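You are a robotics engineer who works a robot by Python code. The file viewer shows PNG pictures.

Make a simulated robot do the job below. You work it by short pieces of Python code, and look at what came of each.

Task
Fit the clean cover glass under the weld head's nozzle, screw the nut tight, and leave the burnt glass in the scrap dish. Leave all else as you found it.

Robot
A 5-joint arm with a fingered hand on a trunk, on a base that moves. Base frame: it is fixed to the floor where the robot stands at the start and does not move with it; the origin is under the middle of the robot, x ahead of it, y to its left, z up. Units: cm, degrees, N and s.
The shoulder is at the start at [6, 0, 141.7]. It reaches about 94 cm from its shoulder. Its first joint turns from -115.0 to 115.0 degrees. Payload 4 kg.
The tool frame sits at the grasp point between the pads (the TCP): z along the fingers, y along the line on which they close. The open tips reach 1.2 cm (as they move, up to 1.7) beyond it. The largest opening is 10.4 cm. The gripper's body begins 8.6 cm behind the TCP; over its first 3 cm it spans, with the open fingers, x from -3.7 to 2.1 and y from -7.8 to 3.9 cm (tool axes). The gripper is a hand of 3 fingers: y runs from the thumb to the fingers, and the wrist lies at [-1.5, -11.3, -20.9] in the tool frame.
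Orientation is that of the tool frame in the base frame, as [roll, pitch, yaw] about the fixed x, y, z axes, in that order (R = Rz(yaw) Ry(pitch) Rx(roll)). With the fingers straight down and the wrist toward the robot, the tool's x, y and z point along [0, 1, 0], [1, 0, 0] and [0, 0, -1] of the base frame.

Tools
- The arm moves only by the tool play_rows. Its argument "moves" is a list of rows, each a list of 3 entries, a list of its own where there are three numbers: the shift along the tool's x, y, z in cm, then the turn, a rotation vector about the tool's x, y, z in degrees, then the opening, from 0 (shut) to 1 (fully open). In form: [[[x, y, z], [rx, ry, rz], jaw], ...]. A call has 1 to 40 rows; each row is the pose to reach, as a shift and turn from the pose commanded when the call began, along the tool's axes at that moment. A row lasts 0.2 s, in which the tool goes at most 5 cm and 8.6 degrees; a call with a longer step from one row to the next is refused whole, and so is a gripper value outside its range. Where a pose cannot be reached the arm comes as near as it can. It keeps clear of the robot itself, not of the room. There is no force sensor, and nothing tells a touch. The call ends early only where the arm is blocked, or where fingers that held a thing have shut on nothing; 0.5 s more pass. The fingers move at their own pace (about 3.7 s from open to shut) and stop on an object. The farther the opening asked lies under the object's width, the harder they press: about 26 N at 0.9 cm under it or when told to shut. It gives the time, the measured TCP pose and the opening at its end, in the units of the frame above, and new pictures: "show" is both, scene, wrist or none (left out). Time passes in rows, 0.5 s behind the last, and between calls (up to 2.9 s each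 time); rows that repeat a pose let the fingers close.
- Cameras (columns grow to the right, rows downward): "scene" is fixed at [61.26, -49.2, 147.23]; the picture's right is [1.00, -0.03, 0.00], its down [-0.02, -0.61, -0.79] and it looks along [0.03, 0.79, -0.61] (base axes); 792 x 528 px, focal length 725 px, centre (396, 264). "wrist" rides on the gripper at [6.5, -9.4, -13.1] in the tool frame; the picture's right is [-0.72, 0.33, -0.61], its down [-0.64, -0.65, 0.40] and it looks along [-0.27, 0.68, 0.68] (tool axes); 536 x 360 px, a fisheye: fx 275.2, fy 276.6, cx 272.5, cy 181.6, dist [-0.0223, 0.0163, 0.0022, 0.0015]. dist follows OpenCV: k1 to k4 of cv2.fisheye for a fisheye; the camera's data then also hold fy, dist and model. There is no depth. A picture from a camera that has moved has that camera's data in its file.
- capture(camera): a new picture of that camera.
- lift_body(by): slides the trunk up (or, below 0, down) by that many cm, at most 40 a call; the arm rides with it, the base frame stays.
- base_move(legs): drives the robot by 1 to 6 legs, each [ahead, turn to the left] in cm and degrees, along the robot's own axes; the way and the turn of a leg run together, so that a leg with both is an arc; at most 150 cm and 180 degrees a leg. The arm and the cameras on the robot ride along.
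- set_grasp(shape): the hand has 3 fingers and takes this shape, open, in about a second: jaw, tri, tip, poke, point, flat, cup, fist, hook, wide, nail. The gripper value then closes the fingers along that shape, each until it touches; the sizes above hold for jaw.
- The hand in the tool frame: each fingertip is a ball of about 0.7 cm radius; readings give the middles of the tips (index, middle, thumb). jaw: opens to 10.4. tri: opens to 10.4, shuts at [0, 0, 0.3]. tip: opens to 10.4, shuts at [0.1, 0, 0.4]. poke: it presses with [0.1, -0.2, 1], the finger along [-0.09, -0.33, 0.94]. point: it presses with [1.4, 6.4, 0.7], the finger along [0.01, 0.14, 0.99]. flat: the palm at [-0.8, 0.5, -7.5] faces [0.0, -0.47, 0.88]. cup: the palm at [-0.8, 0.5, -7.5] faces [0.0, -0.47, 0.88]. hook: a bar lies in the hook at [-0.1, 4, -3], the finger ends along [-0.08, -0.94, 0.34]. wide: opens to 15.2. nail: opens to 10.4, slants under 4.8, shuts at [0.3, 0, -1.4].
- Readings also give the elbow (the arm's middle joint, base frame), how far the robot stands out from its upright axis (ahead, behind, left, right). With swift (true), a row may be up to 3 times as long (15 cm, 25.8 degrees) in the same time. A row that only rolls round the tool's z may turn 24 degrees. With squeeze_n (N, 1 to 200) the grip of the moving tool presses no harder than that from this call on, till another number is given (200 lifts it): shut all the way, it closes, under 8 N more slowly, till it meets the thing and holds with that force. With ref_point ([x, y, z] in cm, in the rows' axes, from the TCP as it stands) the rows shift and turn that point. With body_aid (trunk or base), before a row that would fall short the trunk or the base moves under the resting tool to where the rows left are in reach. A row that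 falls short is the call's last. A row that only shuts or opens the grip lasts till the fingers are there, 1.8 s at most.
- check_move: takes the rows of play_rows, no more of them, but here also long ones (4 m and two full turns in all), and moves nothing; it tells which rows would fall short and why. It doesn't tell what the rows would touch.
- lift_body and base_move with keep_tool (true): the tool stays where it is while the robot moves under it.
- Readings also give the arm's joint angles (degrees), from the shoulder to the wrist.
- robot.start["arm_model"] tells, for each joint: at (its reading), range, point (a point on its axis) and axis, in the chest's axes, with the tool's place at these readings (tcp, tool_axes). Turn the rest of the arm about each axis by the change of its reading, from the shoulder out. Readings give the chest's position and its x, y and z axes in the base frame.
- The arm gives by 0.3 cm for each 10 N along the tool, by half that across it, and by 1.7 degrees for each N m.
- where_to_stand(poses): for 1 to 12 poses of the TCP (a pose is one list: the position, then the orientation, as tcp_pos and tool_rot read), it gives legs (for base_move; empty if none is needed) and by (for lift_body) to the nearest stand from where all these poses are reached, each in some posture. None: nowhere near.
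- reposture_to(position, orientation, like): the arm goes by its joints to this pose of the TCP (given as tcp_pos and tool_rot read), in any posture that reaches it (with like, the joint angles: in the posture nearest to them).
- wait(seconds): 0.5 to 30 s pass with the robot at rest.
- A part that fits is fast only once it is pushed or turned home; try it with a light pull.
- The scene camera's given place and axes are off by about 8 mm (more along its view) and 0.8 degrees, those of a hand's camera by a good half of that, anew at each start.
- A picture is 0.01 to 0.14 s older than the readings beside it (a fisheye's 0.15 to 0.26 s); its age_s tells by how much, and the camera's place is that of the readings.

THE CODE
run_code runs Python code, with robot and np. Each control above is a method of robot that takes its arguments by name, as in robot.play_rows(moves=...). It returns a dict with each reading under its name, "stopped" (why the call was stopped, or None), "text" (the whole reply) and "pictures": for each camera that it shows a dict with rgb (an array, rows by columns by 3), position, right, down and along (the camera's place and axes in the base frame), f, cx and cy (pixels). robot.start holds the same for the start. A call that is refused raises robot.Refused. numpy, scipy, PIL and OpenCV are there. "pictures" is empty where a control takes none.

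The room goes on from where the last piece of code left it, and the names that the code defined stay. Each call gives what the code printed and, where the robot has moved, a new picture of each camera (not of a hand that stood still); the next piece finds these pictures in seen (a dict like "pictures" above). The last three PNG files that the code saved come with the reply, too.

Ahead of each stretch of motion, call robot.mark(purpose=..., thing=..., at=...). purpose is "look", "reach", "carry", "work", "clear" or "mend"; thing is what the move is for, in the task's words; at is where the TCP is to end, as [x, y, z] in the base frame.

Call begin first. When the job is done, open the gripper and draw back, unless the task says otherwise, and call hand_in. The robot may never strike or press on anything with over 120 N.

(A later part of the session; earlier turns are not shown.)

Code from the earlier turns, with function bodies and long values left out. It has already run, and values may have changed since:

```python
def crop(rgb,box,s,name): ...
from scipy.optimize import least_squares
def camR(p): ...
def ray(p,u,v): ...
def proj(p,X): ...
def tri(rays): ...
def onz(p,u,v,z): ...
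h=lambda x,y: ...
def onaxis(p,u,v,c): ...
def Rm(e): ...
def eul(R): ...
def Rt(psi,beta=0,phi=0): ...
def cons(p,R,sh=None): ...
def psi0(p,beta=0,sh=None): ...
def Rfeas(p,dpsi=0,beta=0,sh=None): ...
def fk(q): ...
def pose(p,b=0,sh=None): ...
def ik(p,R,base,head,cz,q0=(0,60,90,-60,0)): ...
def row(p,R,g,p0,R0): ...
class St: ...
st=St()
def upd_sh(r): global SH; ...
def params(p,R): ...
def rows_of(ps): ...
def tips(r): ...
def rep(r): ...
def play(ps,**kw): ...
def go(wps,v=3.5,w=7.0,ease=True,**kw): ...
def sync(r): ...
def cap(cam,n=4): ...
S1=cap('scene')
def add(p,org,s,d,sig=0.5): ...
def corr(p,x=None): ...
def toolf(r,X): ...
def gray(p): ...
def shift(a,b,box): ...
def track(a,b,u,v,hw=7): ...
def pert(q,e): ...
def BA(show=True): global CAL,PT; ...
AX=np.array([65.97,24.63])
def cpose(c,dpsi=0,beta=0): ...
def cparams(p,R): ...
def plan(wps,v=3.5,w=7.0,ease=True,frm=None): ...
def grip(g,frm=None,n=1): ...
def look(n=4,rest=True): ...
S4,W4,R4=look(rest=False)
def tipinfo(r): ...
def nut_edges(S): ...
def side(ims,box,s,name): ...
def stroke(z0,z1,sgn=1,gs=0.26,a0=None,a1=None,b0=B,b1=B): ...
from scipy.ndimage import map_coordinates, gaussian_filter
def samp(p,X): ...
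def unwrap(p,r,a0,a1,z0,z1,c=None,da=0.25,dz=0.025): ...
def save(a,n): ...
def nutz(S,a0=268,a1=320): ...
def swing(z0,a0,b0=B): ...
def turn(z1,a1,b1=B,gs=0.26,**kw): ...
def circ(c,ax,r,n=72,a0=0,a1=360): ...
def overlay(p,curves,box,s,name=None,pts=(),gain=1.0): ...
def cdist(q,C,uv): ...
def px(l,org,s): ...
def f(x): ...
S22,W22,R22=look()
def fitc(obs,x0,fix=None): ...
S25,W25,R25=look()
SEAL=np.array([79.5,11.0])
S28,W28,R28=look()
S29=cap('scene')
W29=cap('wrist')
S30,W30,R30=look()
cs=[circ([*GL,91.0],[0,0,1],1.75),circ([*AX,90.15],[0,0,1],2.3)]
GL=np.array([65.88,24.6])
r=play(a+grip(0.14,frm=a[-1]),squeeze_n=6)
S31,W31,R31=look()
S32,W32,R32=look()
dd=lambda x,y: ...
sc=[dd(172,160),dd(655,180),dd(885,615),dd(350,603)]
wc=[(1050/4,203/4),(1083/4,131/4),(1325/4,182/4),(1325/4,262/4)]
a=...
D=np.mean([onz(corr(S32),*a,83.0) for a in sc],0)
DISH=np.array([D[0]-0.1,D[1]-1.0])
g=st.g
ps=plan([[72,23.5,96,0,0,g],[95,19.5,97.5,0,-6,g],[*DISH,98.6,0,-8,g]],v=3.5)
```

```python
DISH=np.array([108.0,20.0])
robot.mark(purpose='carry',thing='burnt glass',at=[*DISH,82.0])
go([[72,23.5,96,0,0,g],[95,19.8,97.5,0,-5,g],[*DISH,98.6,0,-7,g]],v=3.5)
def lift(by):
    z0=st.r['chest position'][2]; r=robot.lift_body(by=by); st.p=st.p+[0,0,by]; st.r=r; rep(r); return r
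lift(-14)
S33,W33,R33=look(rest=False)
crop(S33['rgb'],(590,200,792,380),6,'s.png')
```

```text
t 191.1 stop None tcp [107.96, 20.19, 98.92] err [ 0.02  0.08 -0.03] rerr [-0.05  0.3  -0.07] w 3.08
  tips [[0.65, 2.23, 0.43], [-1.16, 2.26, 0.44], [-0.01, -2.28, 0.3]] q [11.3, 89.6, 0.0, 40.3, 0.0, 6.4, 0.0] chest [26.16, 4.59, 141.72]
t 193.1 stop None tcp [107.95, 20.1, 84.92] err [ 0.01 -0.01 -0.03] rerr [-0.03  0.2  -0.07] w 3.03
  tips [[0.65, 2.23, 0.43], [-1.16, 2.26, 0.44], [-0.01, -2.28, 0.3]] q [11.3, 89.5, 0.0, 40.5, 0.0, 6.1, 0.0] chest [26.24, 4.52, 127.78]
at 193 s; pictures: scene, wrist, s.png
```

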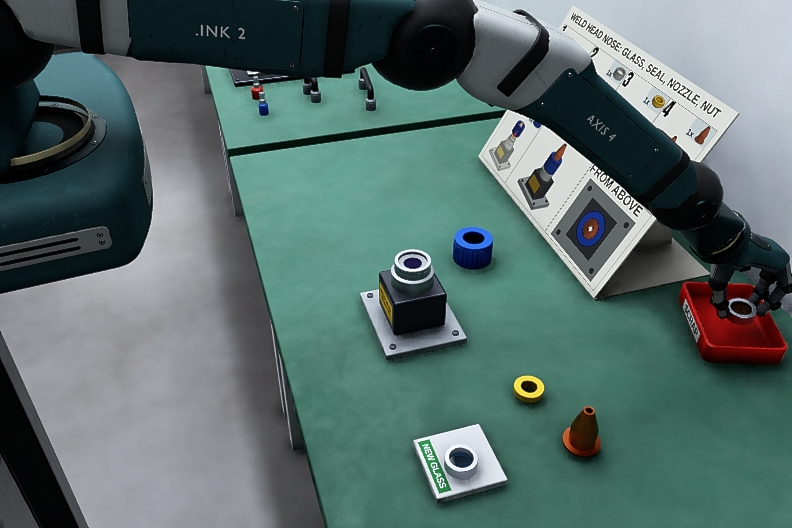

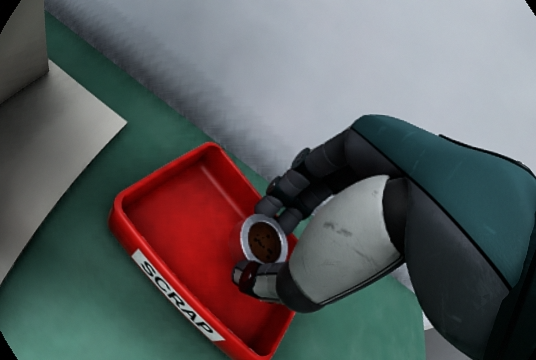

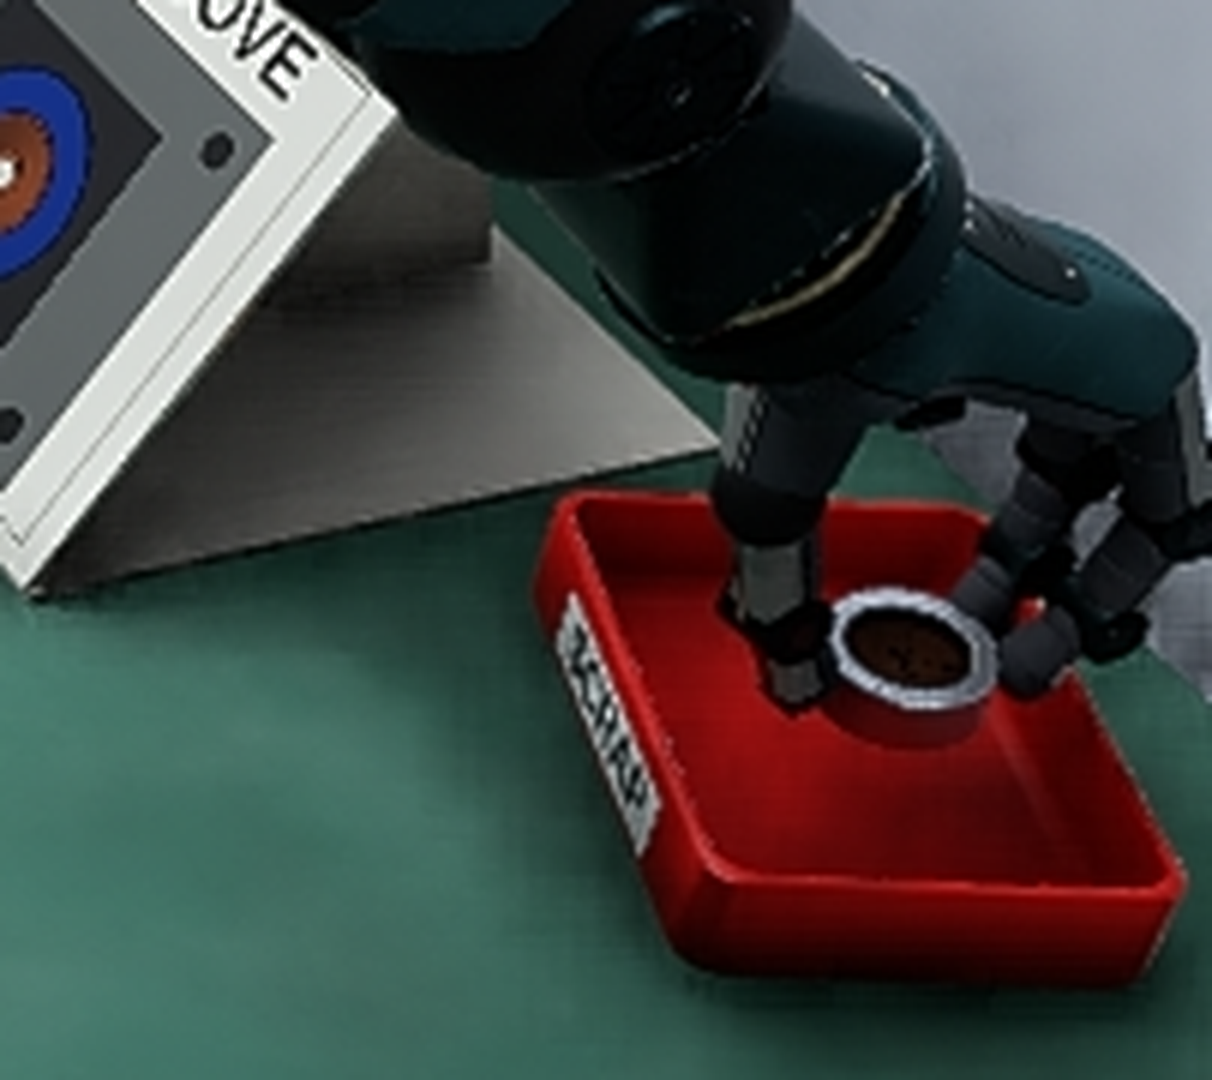

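```python
go([[107.85,20.0,82.4,0,-7,g],[107.85,20.0,81.65,0,-7,g]],v=[1.2,0.4])
robot.mark(purpose='clear',thing='burnt glass',at=[107.8,20.1,96.0])
play(grip(0.40));Sa=cap('scene')
lift(14)
S34,W34,R34=look(rest=False)
side([Sa,S34],(660,250,792,380),6,'s.png')
print('dish moved',shift(S1,S34,(676,335,730,372)))
```

```text
t 194.6 stop None tcp [107.87, 20.06, 81.95] err [ 0.08 -0.05 -0.05] rerr [-0.03  0.2  -0.09] w 3.04
  tips [[0.65, 2.23, 0.43], [-1.16, 2.26, 0.44], [-0.01, -2.28, 0.3]] q [11.3, 95.9, 0.0, 32.6, 0.0, 7.7, 0.0] chest [26.23, 4.53, 127.81]
t 196.1 stop None tcp [107.85, 20.03, 81.95] err [ 0.06 -0.08 -0.05] rerr [-0.03  0.2  -0.09] w 3.96
  tips [[0.59, 2.82, 0.41], [-1.13, 2.62, 0.33], [0.02, -2.56, 0.19]] q [11.3, 95.9, 0.0, 32.7, 0.0, 7.6, 0.0] chest [26.22, 4.54, 127.81]
t 198.3 stop None tcp [107.9, 20.0, 95.84] err [ 0.11 -0.11 -0.16] rerr [-0.03  0.2  -0.09] w 4.11
  tips [[0.59, 2.82, 0.41], [-1.1, 2.78, 0.36], [-0.06, -2.91, 0.41]] q [11.3, 95.9, 0.0, 32.8, 0.0, 7.5, 0.0] chest [26.17, 4.6, 141.74]
dish moved [1.51 0.85]
at 198 s; pictures: scene, wrist, s.png
```

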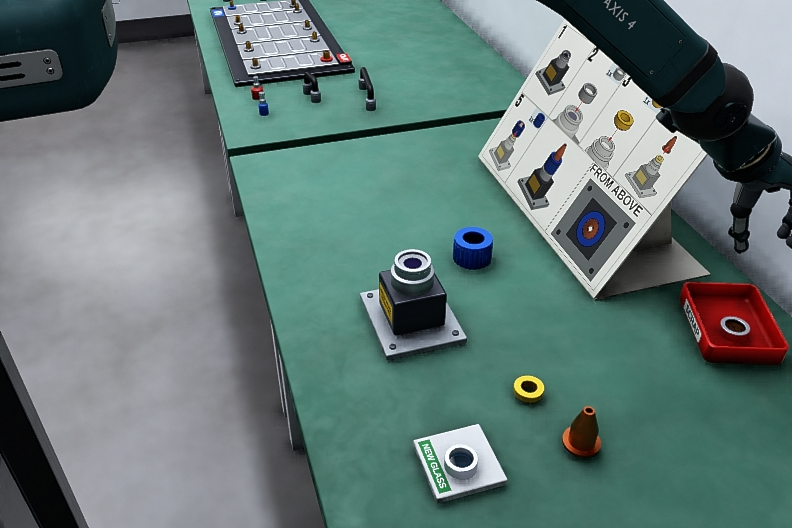

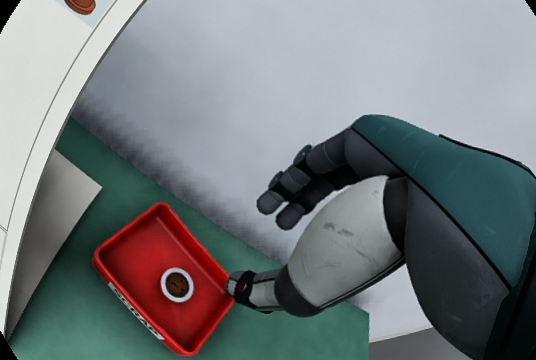

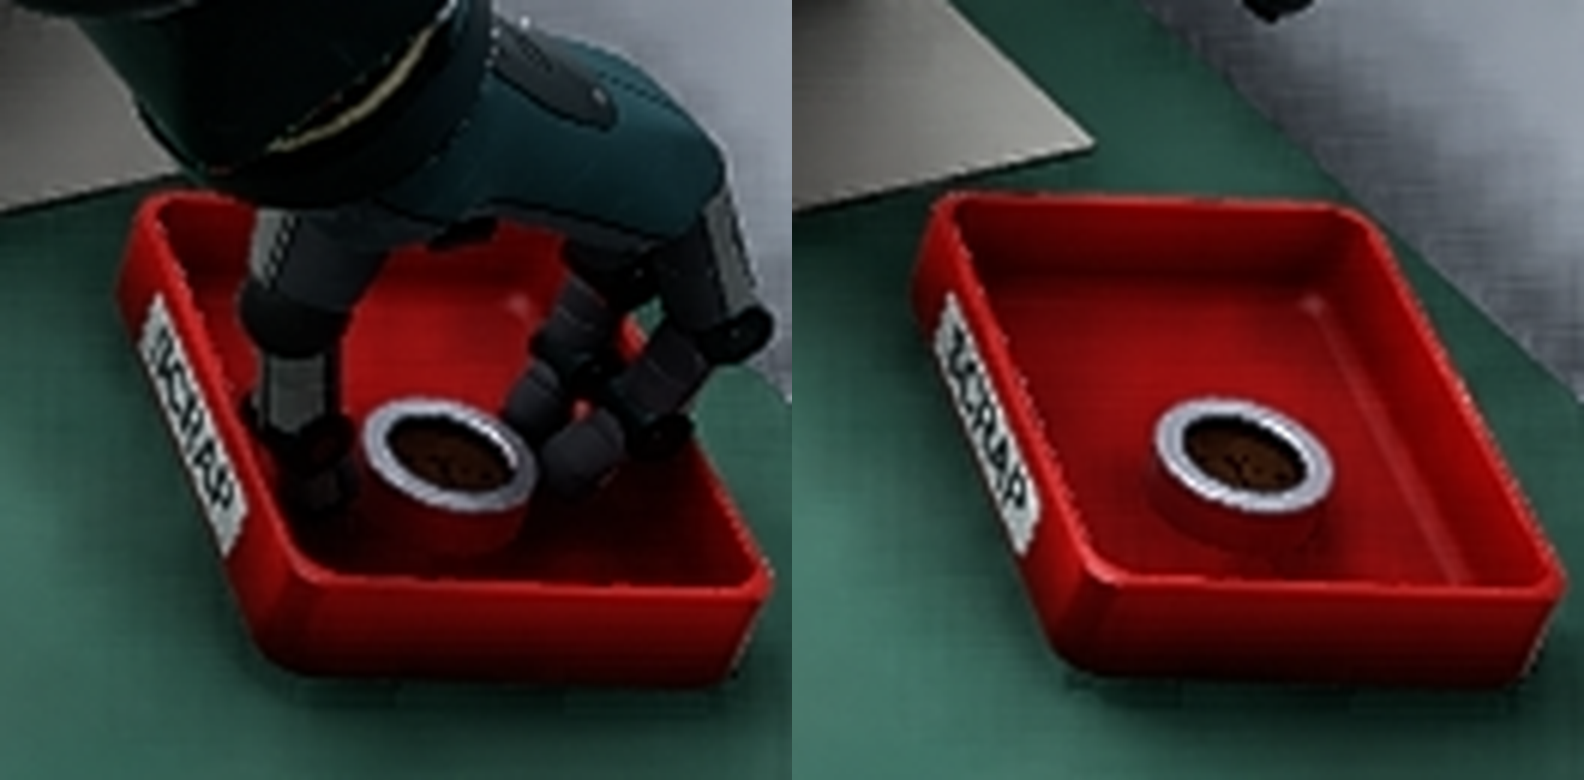

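```python
NG=np.array([69.94,-0.08])
robot.mark(purpose='reach',thing='clean cover glass',at=[69.95,0.05,82.4])
go([[98,14.5,95.5,0,-5,.46],[78,3.5,91.5,0,0,.53],[*NG,85.5,0,0,.53],[*NG,82.05,0,0,.53]],v=[3.5,3.5,3,1.3])
S35,W35,R35=look()
cs=[circ([*NG,82.25],[0,0,1],1.75),circ([*NG,80.82],[0,0,1],1.75)]
overlay(S35,cs,(410,400,520,505),9,'s.png',tips(R35));overlay(W35,cs,(180,180,320,310),8,'w.png',tips(R35));
```

```text
t 202.4 stop None tcp [69.93, -0.01, 82.43] err [-0.04 -0.05  0.03] rerr [-0.02 -0.1  -0.02] w 5.39
  tips [[0.56, 3.36, 0.37], [-1.05, 3.45, 0.45], [-0.02, -3.48, 0.33]] q [32.3, 89.4, 0.0, 107.6, 0.0, -53.9, 0.1] chest [26.16, 4.59, 141.73]
t 202.9 stop None tcp [69.95, -0.02, 82.47] err [-0.02 -0.06  0.07] rerr [-0.02 -0.1  -0.02] w 5.39
  tips [[0.56, 3.36, 0.37], [-1.05, 3.45, 0.45], [-0.02, -3.48, 0.33]] q [32.3, 89.3, 0.0, 107.6, 0.0, -54.0, 0.1] chest [26.16, 4.59, 141.73]
at 203 s; pictures: scene, wrist, s.png, w.png
```

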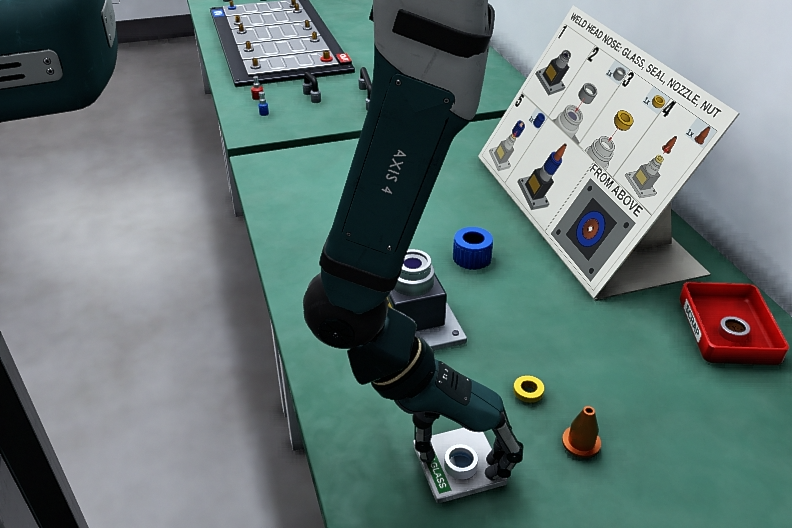

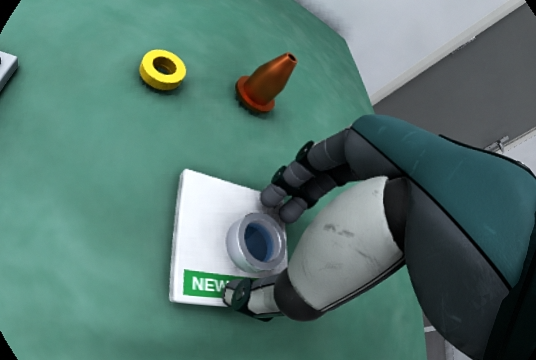

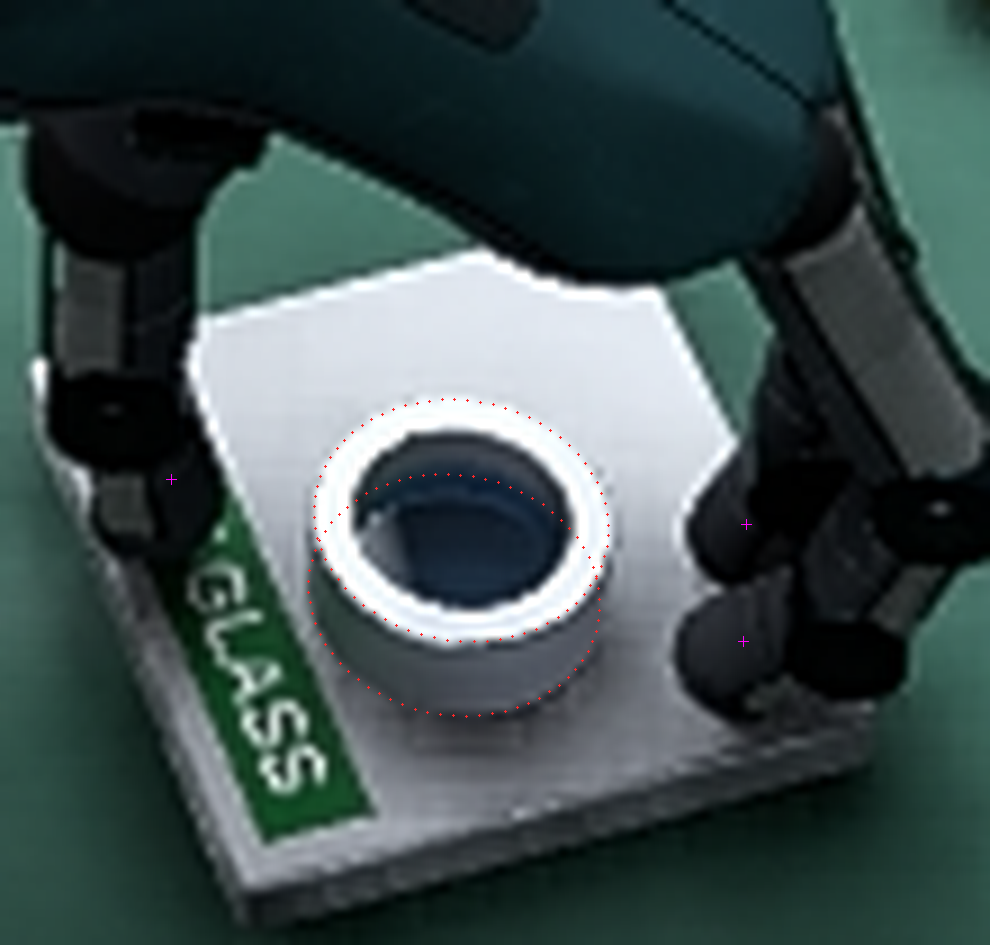

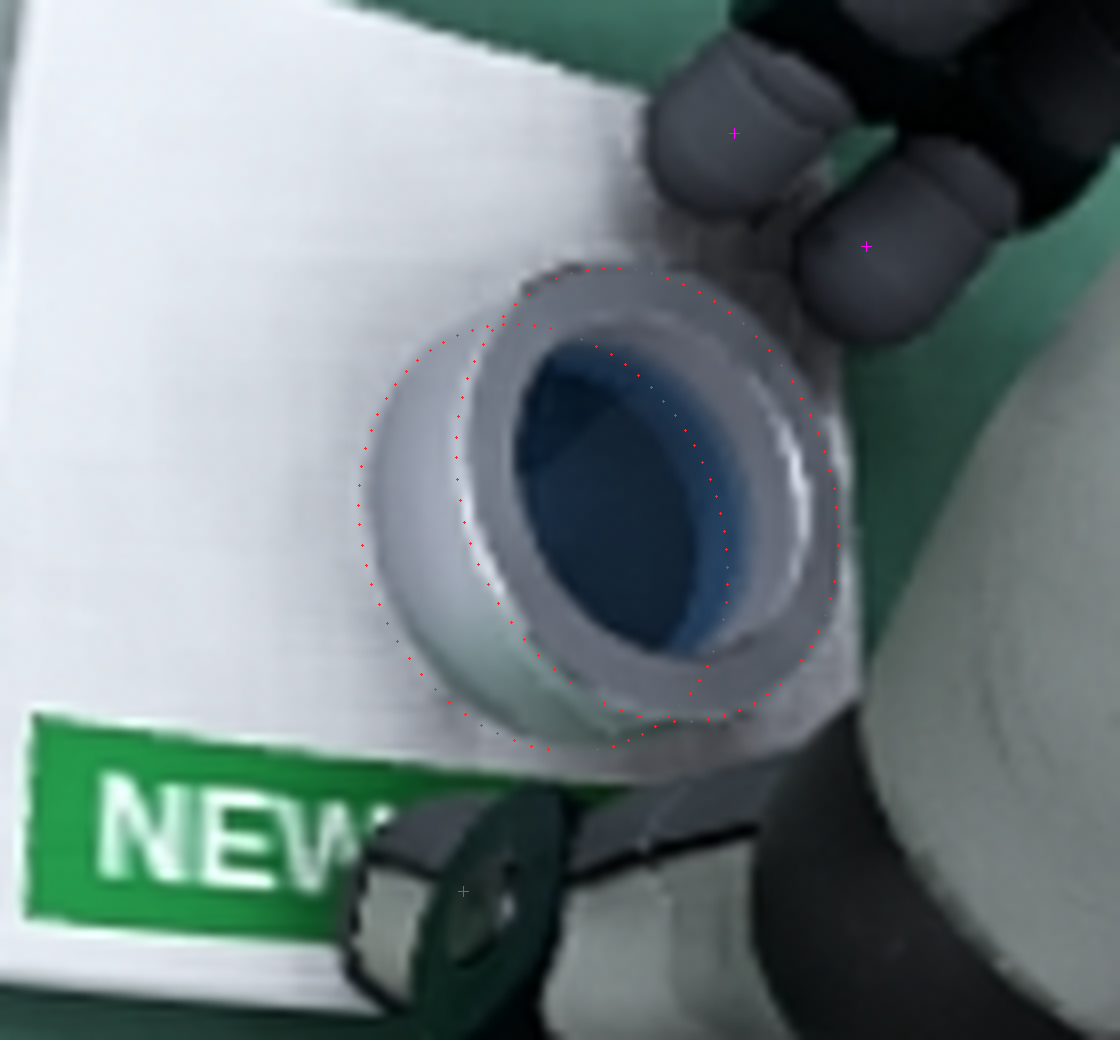

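```python
robot.mark(purpose='carry',thing='clean cover glass',at=[65.9,24.7,91.2])
a=plan([[*NG,82.0,0,0,.48]]);r=play(a+grip(0.14,frm=a[-1]),squeeze_n=6)
W36=cap('wrist');g=st.g
if 2.4<r['gripper_width']<3.6:
    go([[*NG,85,0,0,g],[69,7,92.5,0,0,g],[66.6,20,94.5,0,0,g],[65.93,24.6,93.2,0,0,g],[65.93,24.6,91.9,0,0,g]],v=[1.5,3.5,3.5,2.5,0.8])
S37,W37,R37=look()
cs=[circ([*AX,92.1],[0,0,1],1.75),circ([*AX,90.7],[0,0,1],1.75),circ([*AX,90.15],[0,0,1],2.3)]
overlay(S37,cs,(375,215,451,300),12,'s.png');overlay(W37,cs,(180,180,320,310),8,'w.png');
```

```text
t 204.4 stop None tcp [69.81, -0.06, 82.43] err [-0.16 -0.1   0.08] rerr [-0.02 -0.1  -0.02] w 2.94
  tips [[0.6, 2.21, 0.36], [-1.15, 2.05, 0.33], [0.02, -2.25, 0.31]] q [32.3, 89.5, 0.0, 107.4, 0.0, -53.9, 0.1] chest [26.15, 4.59, 141.73]
t 207.9 stop None tcp [65.86, 24.56, 92.4] err [-0.02 -0.15  0.15] rerr [-0.13  0.27 -0.05] w 2.85
  tips [[0.59, 2.18, 0.36], [-1.15, 2.0, 0.26], [0.02, -2.25, 0.31]] q [-5.5, 72.4, 0.0, 123.8, 0.0, -52.8, 0.0] chest [26.15, 4.6, 141.73]
t 208.4 stop None tcp [65.87, 24.57, 92.39] err [-0.01 -0.14  0.14] rerr [-0.13  0.27 -0.05] w 2.85
  tips [[0.59, 2.18, 0.36], [-1.15, 2.0, 0.26], [0.02, -2.25, 0.31]] q [-5.5, 72.4, 0.0, 123.7, 0.0, -52.9, 0.0] chest [26.15, 4.6, 141.73]
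at 208 s; pictures: scene, wrist, s.png, w.png
```

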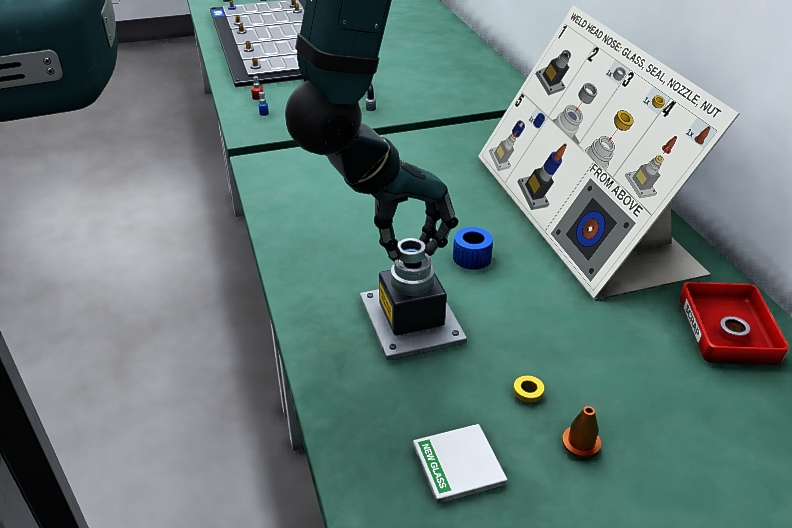

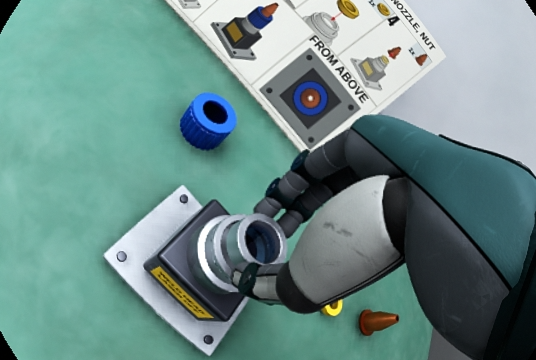

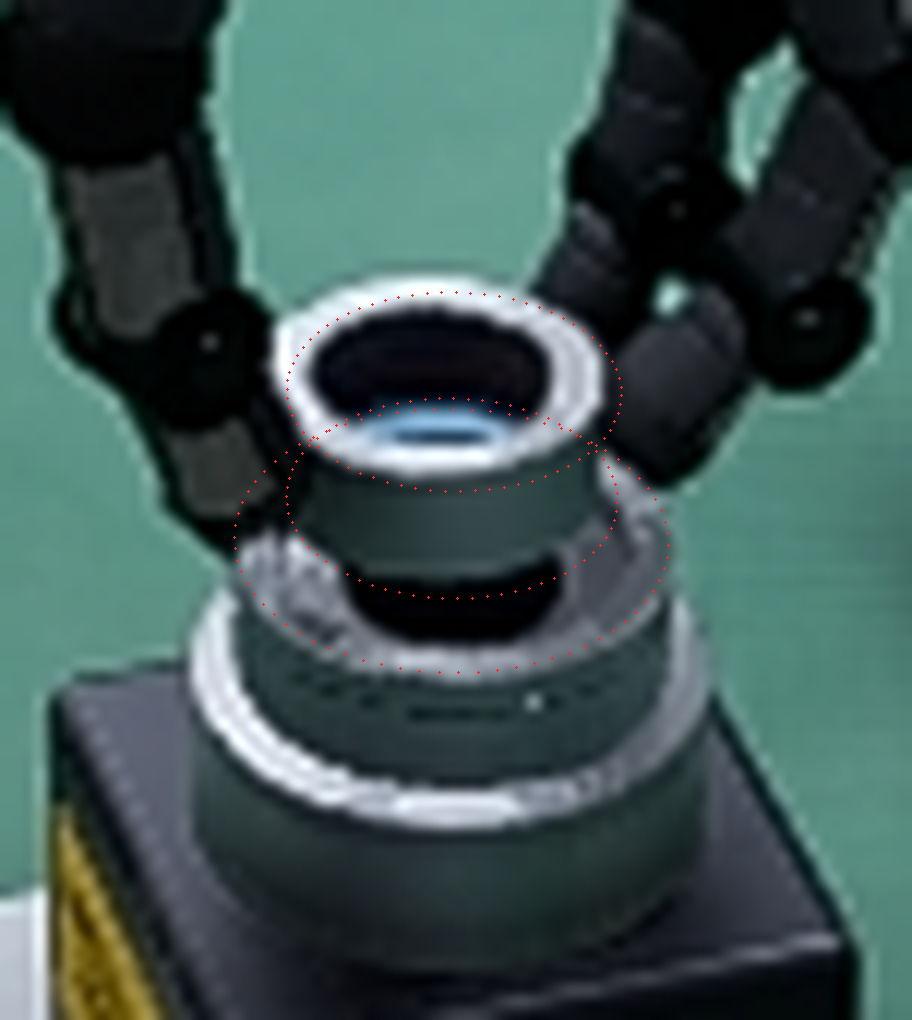

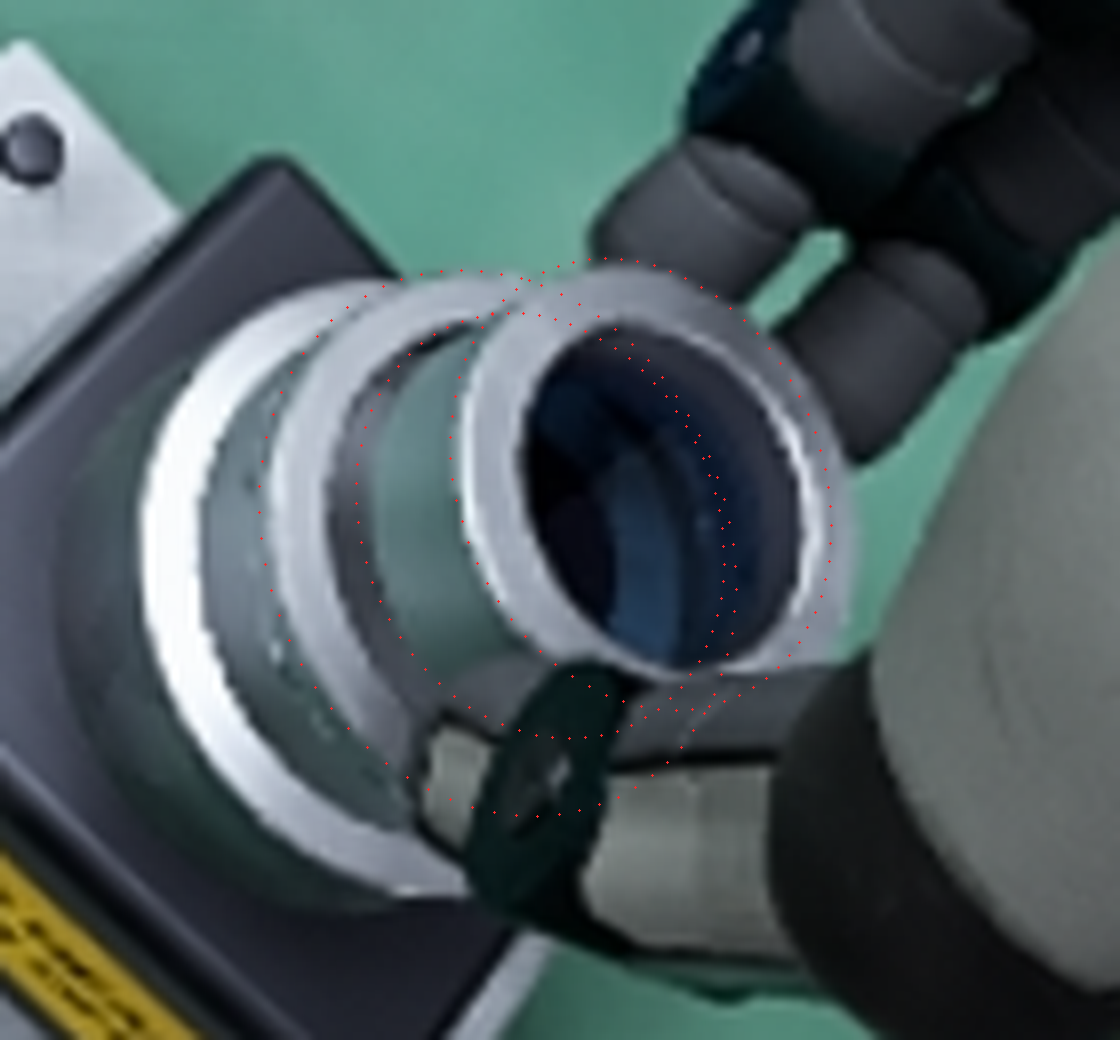

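```python
def edgepts(p,C,duv=(0,0),rng=2.0):
    U=proj(corr(p),C)+duv; T=np.gradient(U,axis=0); N=np.c_[T[:,1],-T[:,0]]; N/=np.linalg.norm(N,axis=1)[:,None]
    s=np.arange(-rng,rng+.01,0.1); Q=U[:,None]+s[None,:,None]*N[:,None]-0.5; im=np.asarray(p['rgb']).astype(float)
    V=np.stack([map_coordinates(im[...,c],[Q[...,1],Q[...,0]],order=3) for c in range(3)],-1); G=np.linalg.norm(np.gradient(V,axis=1),axis=2)
    i=G.argmax(1); ok=(i>0)&(i<len(s)-1)&(G.max(1)>2.0)
    return U+s[i][:,None]*N,N,ok
def reg(p,rng=2.0):
    # picture offset from the head's own rims
    a=(110,215) if 'dist' in p else (185,350)
    Cs=[circ([*AX,90.12],[0,0,1],2.3,40,*a),circ([*AX,ZC],[0,0,1],RC,40,*a)]; d=np.zeros(2)
    for it in range(3):
        E=[edgepts(p,C,d,rng if it==0 else 1.2) for C in Cs]; U=[proj(corr(p),C) for C in Cs]
        d=least_squares(lambda x:np.concatenate([(((u+x)-e)*n).sum(1)[ok] for u,(e,n,ok) in zip(U,E)]),d,loss='cauchy',f_scale=0.3).x
    return d
def fitpart(views,x0,rings,regs=None,rng=1.8):
    regs=[reg(p) for p in views] if regs is None else regs; x=np.array(x0,float); qs=[corr(p) for p in views]
    for it in range(4):
        E=[(q,d,dz,r,*edgepts(p,circ(x+[0,0,dz],[0,0,1],r,60),d,rng if it==0 else 1.2)) for p,q,d in zip(views,qs,regs) for dz,r in rings]
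        o=least_squares(lambda x:np.concatenate([((proj(q,circ(x+[0,0,dz],[0,0,1],r,60))+d-e)*n).sum(1)[ok] for q,d,dz,r,e,n,ok in E]),x,loss='cauchy',f_scale=0.4); x=o.x
    print('part',x,'off axis',x[:2]-AX,'med res',np.median(abs(o.fun)).round(2),'regs',regs); return x
c=fitc([(S28,px([(152,595),(175,680),(270,752),(450,786),(160,550)],(380,228),14)),(S22,px([(152,595),(175,680),(270,752),(450,786),(640,748),(735,680),(760,600)],(380,228),14))],[*AX,88.6,2.75],{0:AX[0],1:AX[1]});ZC,RC=c[2],c[3]
GR=[(0,1.77),(0,1.25)]
fitpart([S30,W30],[65.85,24.6,91.0],GR)
x=fitpart([S37,W37],[65.78,24.6,92.36],GR)
```

```text
fit [65.97 24.63 88.41  2.8 ] rms 0.2
part [65.88 24.5  91.07] off axis [-0.09 -0.13] med res 0.41 regs [array([ 0.37, -0.38]), array([ 0.72, -1.08])]
part [65.74 24.53 92.34] off axis [-0.23 -0.1 ] med res 0.3 regs [array([ 0.26, -0.44]), array([1.53, 0.63])]
at 208 s; pictures: none, as the robot has not moved
```

```python
CP=np.array([65.93,24.6])+[0.2,0.08]
go([[*CP,91.35,0,0,g]],v=0.3)
S38,W38,R38=look()
x=fitpart([S38,W38],[65.93,24.6,91.75],GR)
cs=[circ(x,[0,0,1],1.77),circ(x-[0,0,1.4],[0,0,1],1.77),circ([*AX,90.12],[0,0,1],2.3)]
overlay(S38,cs,(375,215,451,300),10,'s.png');overlay(W38,cs,(180,180,320,310),7,'w.png');
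```

```text
t 209.5 stop None tcp [66.15, 24.78, 91.72] err [ 0.07 -0.01  0.02] rerr [-0.13  0.27 -0.02] w 2.64
  tips [[0.59, 2.18, 0.36], [-1.15, 2.0, 0.26], [0.08, -2.31, 0.38]] q [-5.5, 73.4, 0.0, 122.5, 0.0, -52.6, 0.0] chest [26.15, 4.6, 141.73]
t 210.0 stop None tcp [66.15, 24.78, 91.73] err [ 0.07 -0.01  0.03] rerr [-0.13  0.27 -0.02] w 2.64
  tips [[0.59, 2.18, 0.36], [-1.15, 2.0, 0.26], [0.08, -2.31, 0.38]] q [-5.5, 73.4, 0.0, 122.5, 0.0, -52.7, 0.0] chest [26.15, 4.6, 141.73]
part [65.93 24.69 91.7 ] off axis [-0.04  0.06] med res 0.31 regs [array([ 0.32, -0.43]), array([-0.69, -1.16])]
at 210 s; pictures: scene, wrist, s.png, w.png
```

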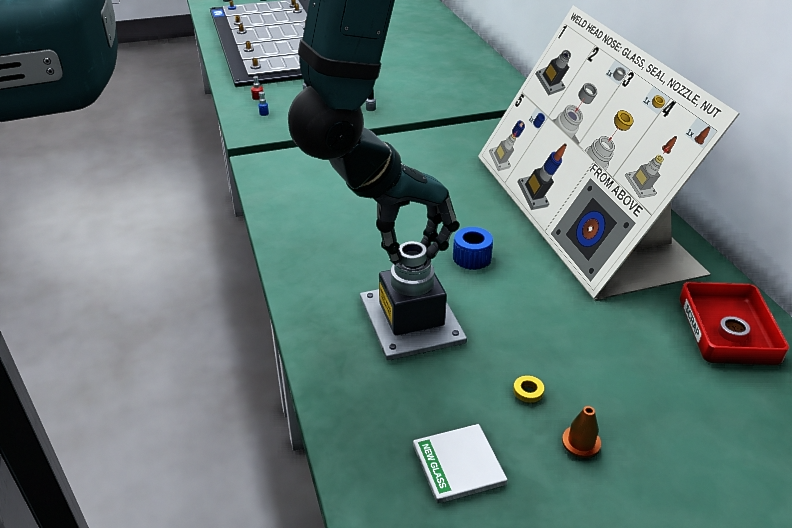

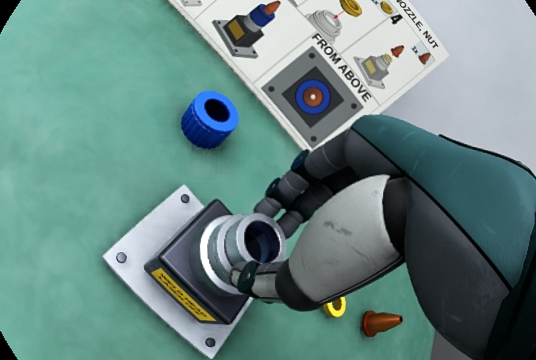

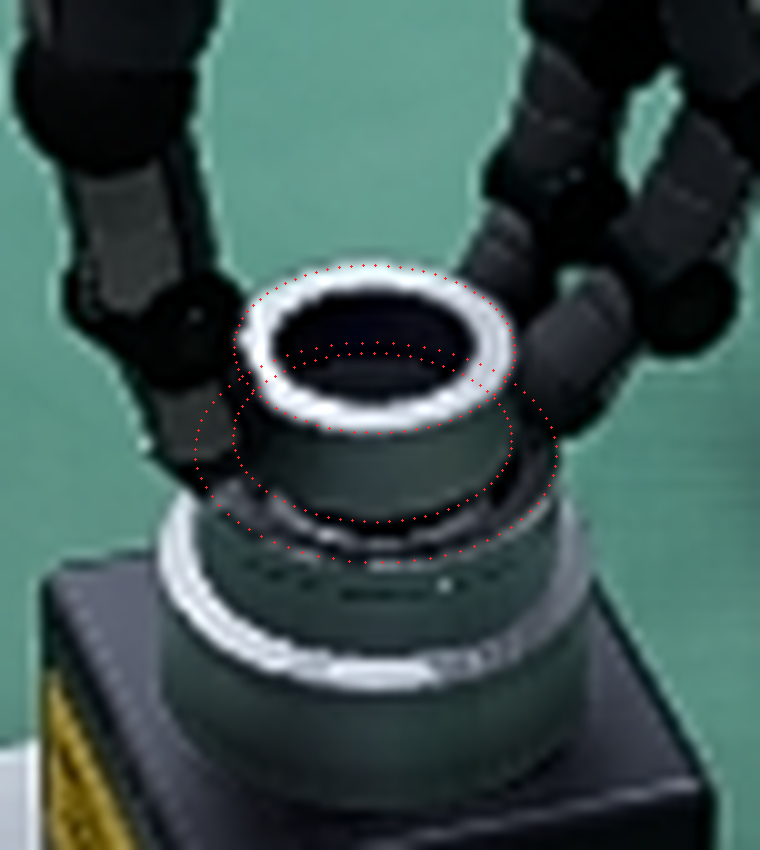

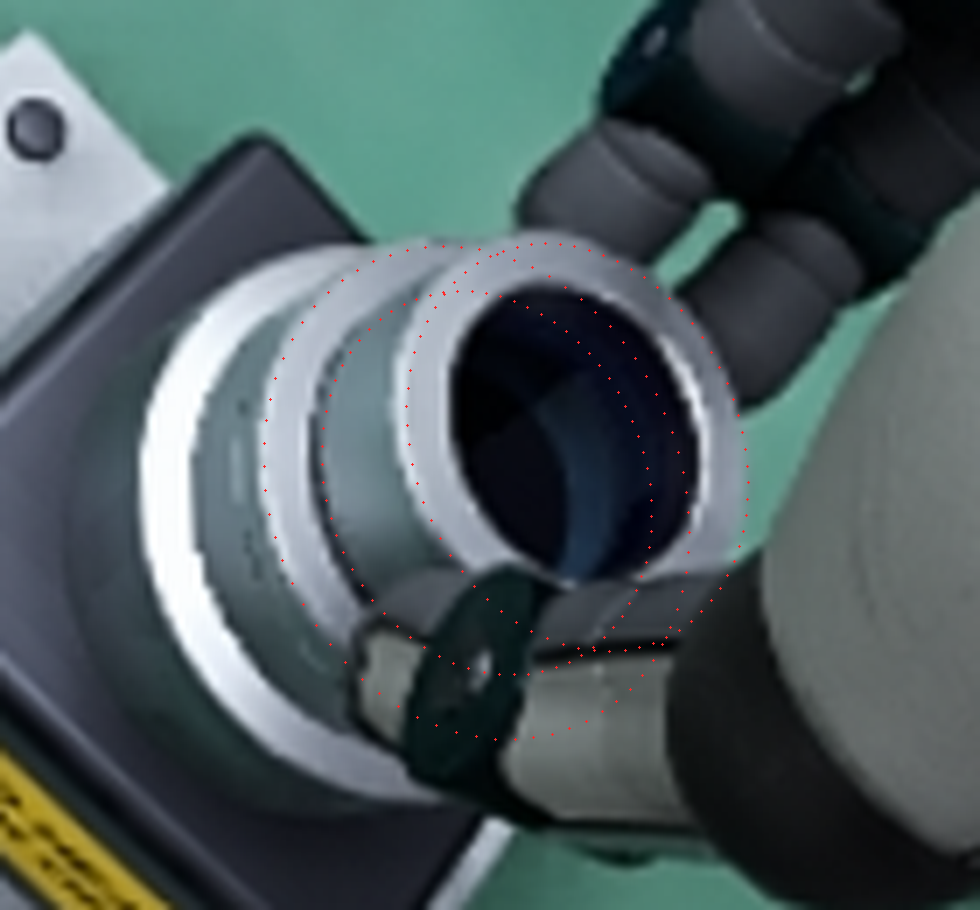

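```python
CP=CP+[0.02,-0.04]
go([[*CP,90.58,0,0,g]],v=0.25)
S39,W39,R39=look()
x=fitpart([S39,W39],[65.95,24.63,91.1],GR)
side([S31,S39],(375,215,451,300),10,'s.png');side([W31,W39],(180,180,320,310),6,'w.png')
```

```text
t 210.9 stop None tcp [66.06, 24.77, 91.41] err [-0.04  0.02  0.48] rerr [ 0.   -0.    0.04] w 2.69
  tips [[0.59, 2.18, 0.36], [-1.15, 2.0, 0.26], [-0.1, -2.41, 0.42]] q [-5.5, 74.3, 0.0, 121.8, 0.0, -53.1, 0.1] chest [26.19, 4.59, 141.77]
t 211.4 stop None tcp [66.07, 24.77, 91.41] err [-0.03  0.02  0.48] rerr [ 0.04 -0.09  0.04] w 2.69
  tips [[0.59, 2.18, 0.36], [-1.15, 2.0, 0.26], [-0.1, -2.41, 0.42]] q [-5.5, 74.3, 0.0, 121.8, 0.0, -53.2, 0.1] chest [26.2, 4.59, 141.75]
part [65.96 24.67 91.29] off axis [-0.01  0.04] med res 0.4 regs [array([ 0.31, -0.43]), array([ 0.25, -2.13])]
at 211 s; pictures: scene, wrist, s.png, w.png
```

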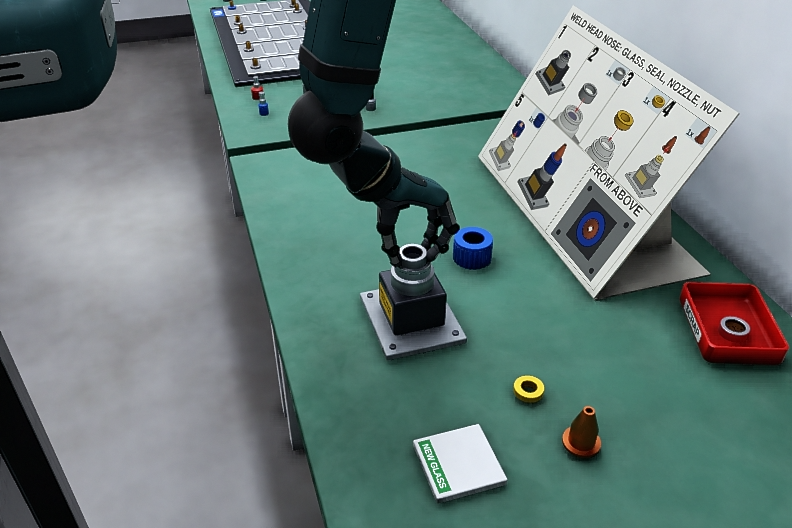

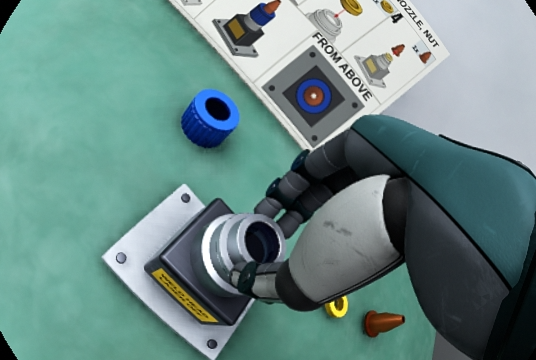

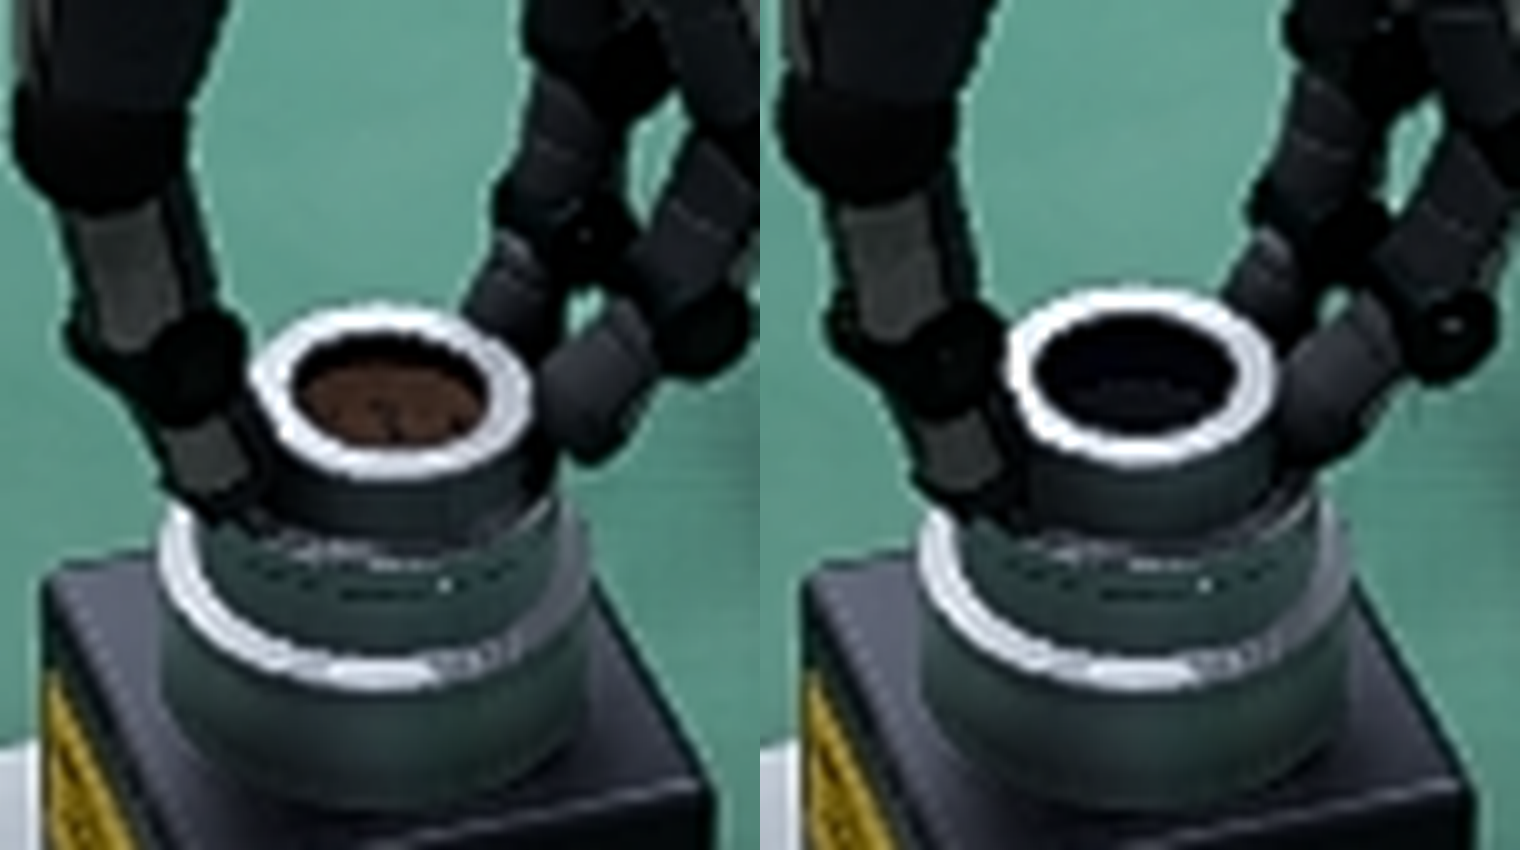

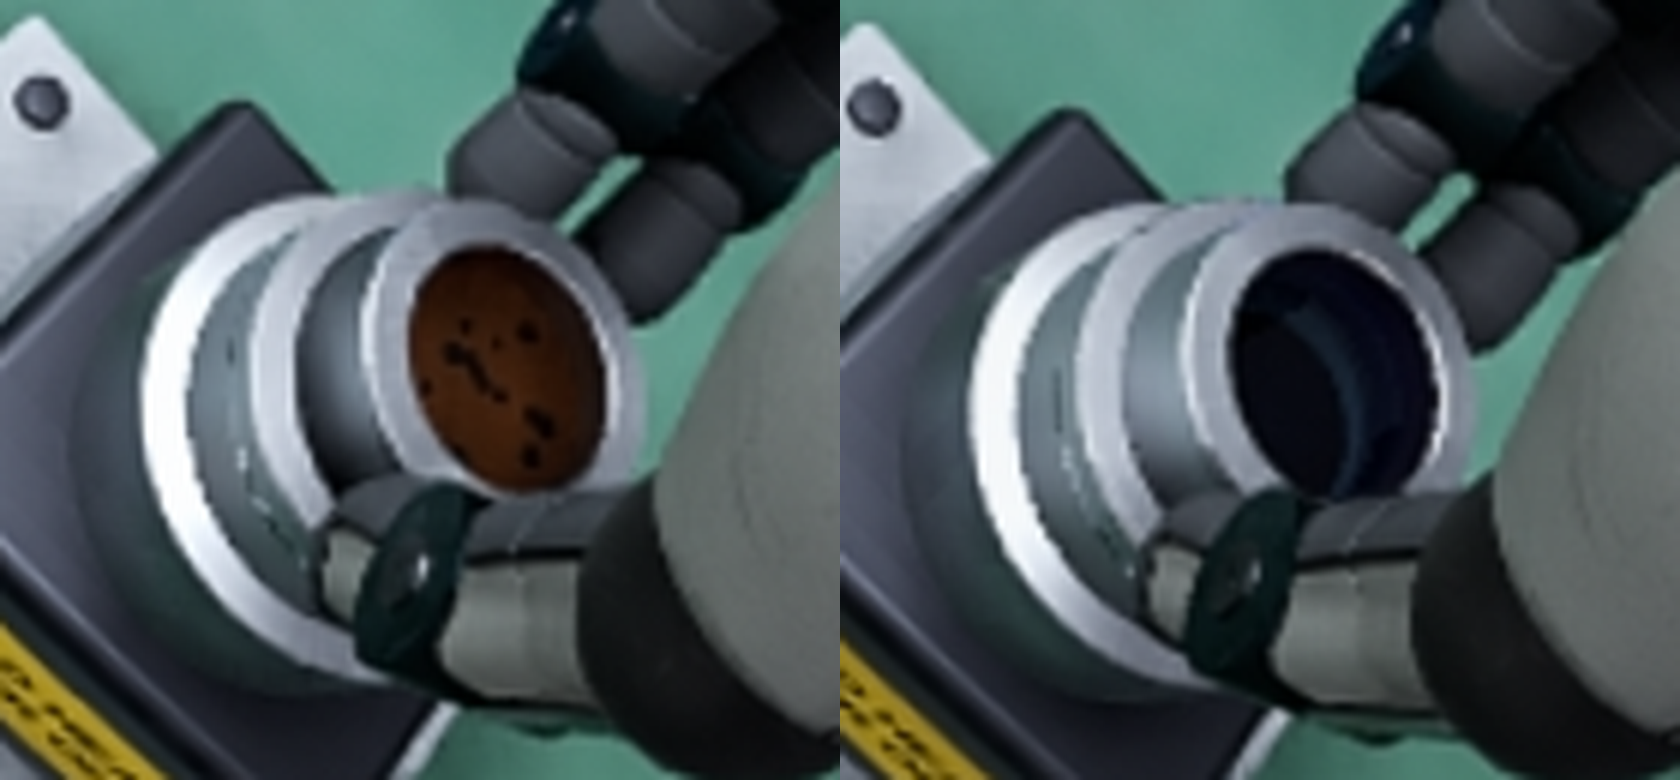

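```python
robot.mark(purpose='clear',thing='clean cover glass',at=[66.1,24.75,91.25])
a=plan([[*CP,90.9,0,0,g]],v=0.3);play(a+grip(0.5,frm=a[-1]))
S40,W40,R40=look()
x=fitpart([S40,W40],[65.95,24.63,91.05],GR);XG=x
side([S30,S40],(375,215,451,300),10,'s.png');side([W30,W40],(180,180,320,310),6,'w.png')
SR=[(0,1.8),(0,0.98)]
xs=fitpart([S40,W35],[79.4,11,81.2],SR,regs=[np.zeros(2)]*2,rng=3)
xs=fitpart([S29,W29],[79.4,11,81.2],SR,regs=[np.zeros(2)]*2,rng=3)
fitpart([S25,W25],[65.8,24.68,91.9],SR);
```

```text
t 213.0 stop None tcp [66.07, 24.78, 91.42] err [-0.03  0.03  0.17] rerr [-0.04  0.09  0.04] w 5.17
  tips [[0.66, 3.3, 0.43], [-1.16, 3.32, 0.34], [-0.07, -3.52, 0.3]] q [-5.5, 74.2, 0.0, 121.9, 0.0, -53.0, 0.1] chest [26.24, 4.63, 141.75]
t 213.5 stop None tcp [66.07, 24.78, 91.42] err [-0.03  0.03  0.17] rerr [-0.04  0.09  0.04] w 5.19
  tips [[0.66, 3.3, 0.43], [-1.16, 3.32, 0.34], [-0.03, -3.38, 0.35]] q [-5.5, 74.2, 0.0, 121.9, 0.0, -53.0, 0.1] chest [26.24, 4.63, 141.75]
part [65.93 24.7  90.98] off axis [-0.04  0.07] med res 0.3 regs [array([ 0.34, -0.4 ]), array([ 1.49, -0.75])]
part [79.39 10.77 81.21] off axis [ 13.42 -13.86] med res 0.1 regs [array([0., 0.]), array([0., 0.])]
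part [79.36 10.77 81.21] off axis [ 13.39 -13.86] med res 0.2 regs [array([0., 0.]), array([0., 0.])]
part [65.87 24.75 91.81] off axis [-0.1   0.12] med res 0.3 regs [array([ 0.27, -0.44]), array([ 0.32, -0.17])]
at 214 s; pictures: scene, wrist, s.png, w.png
```

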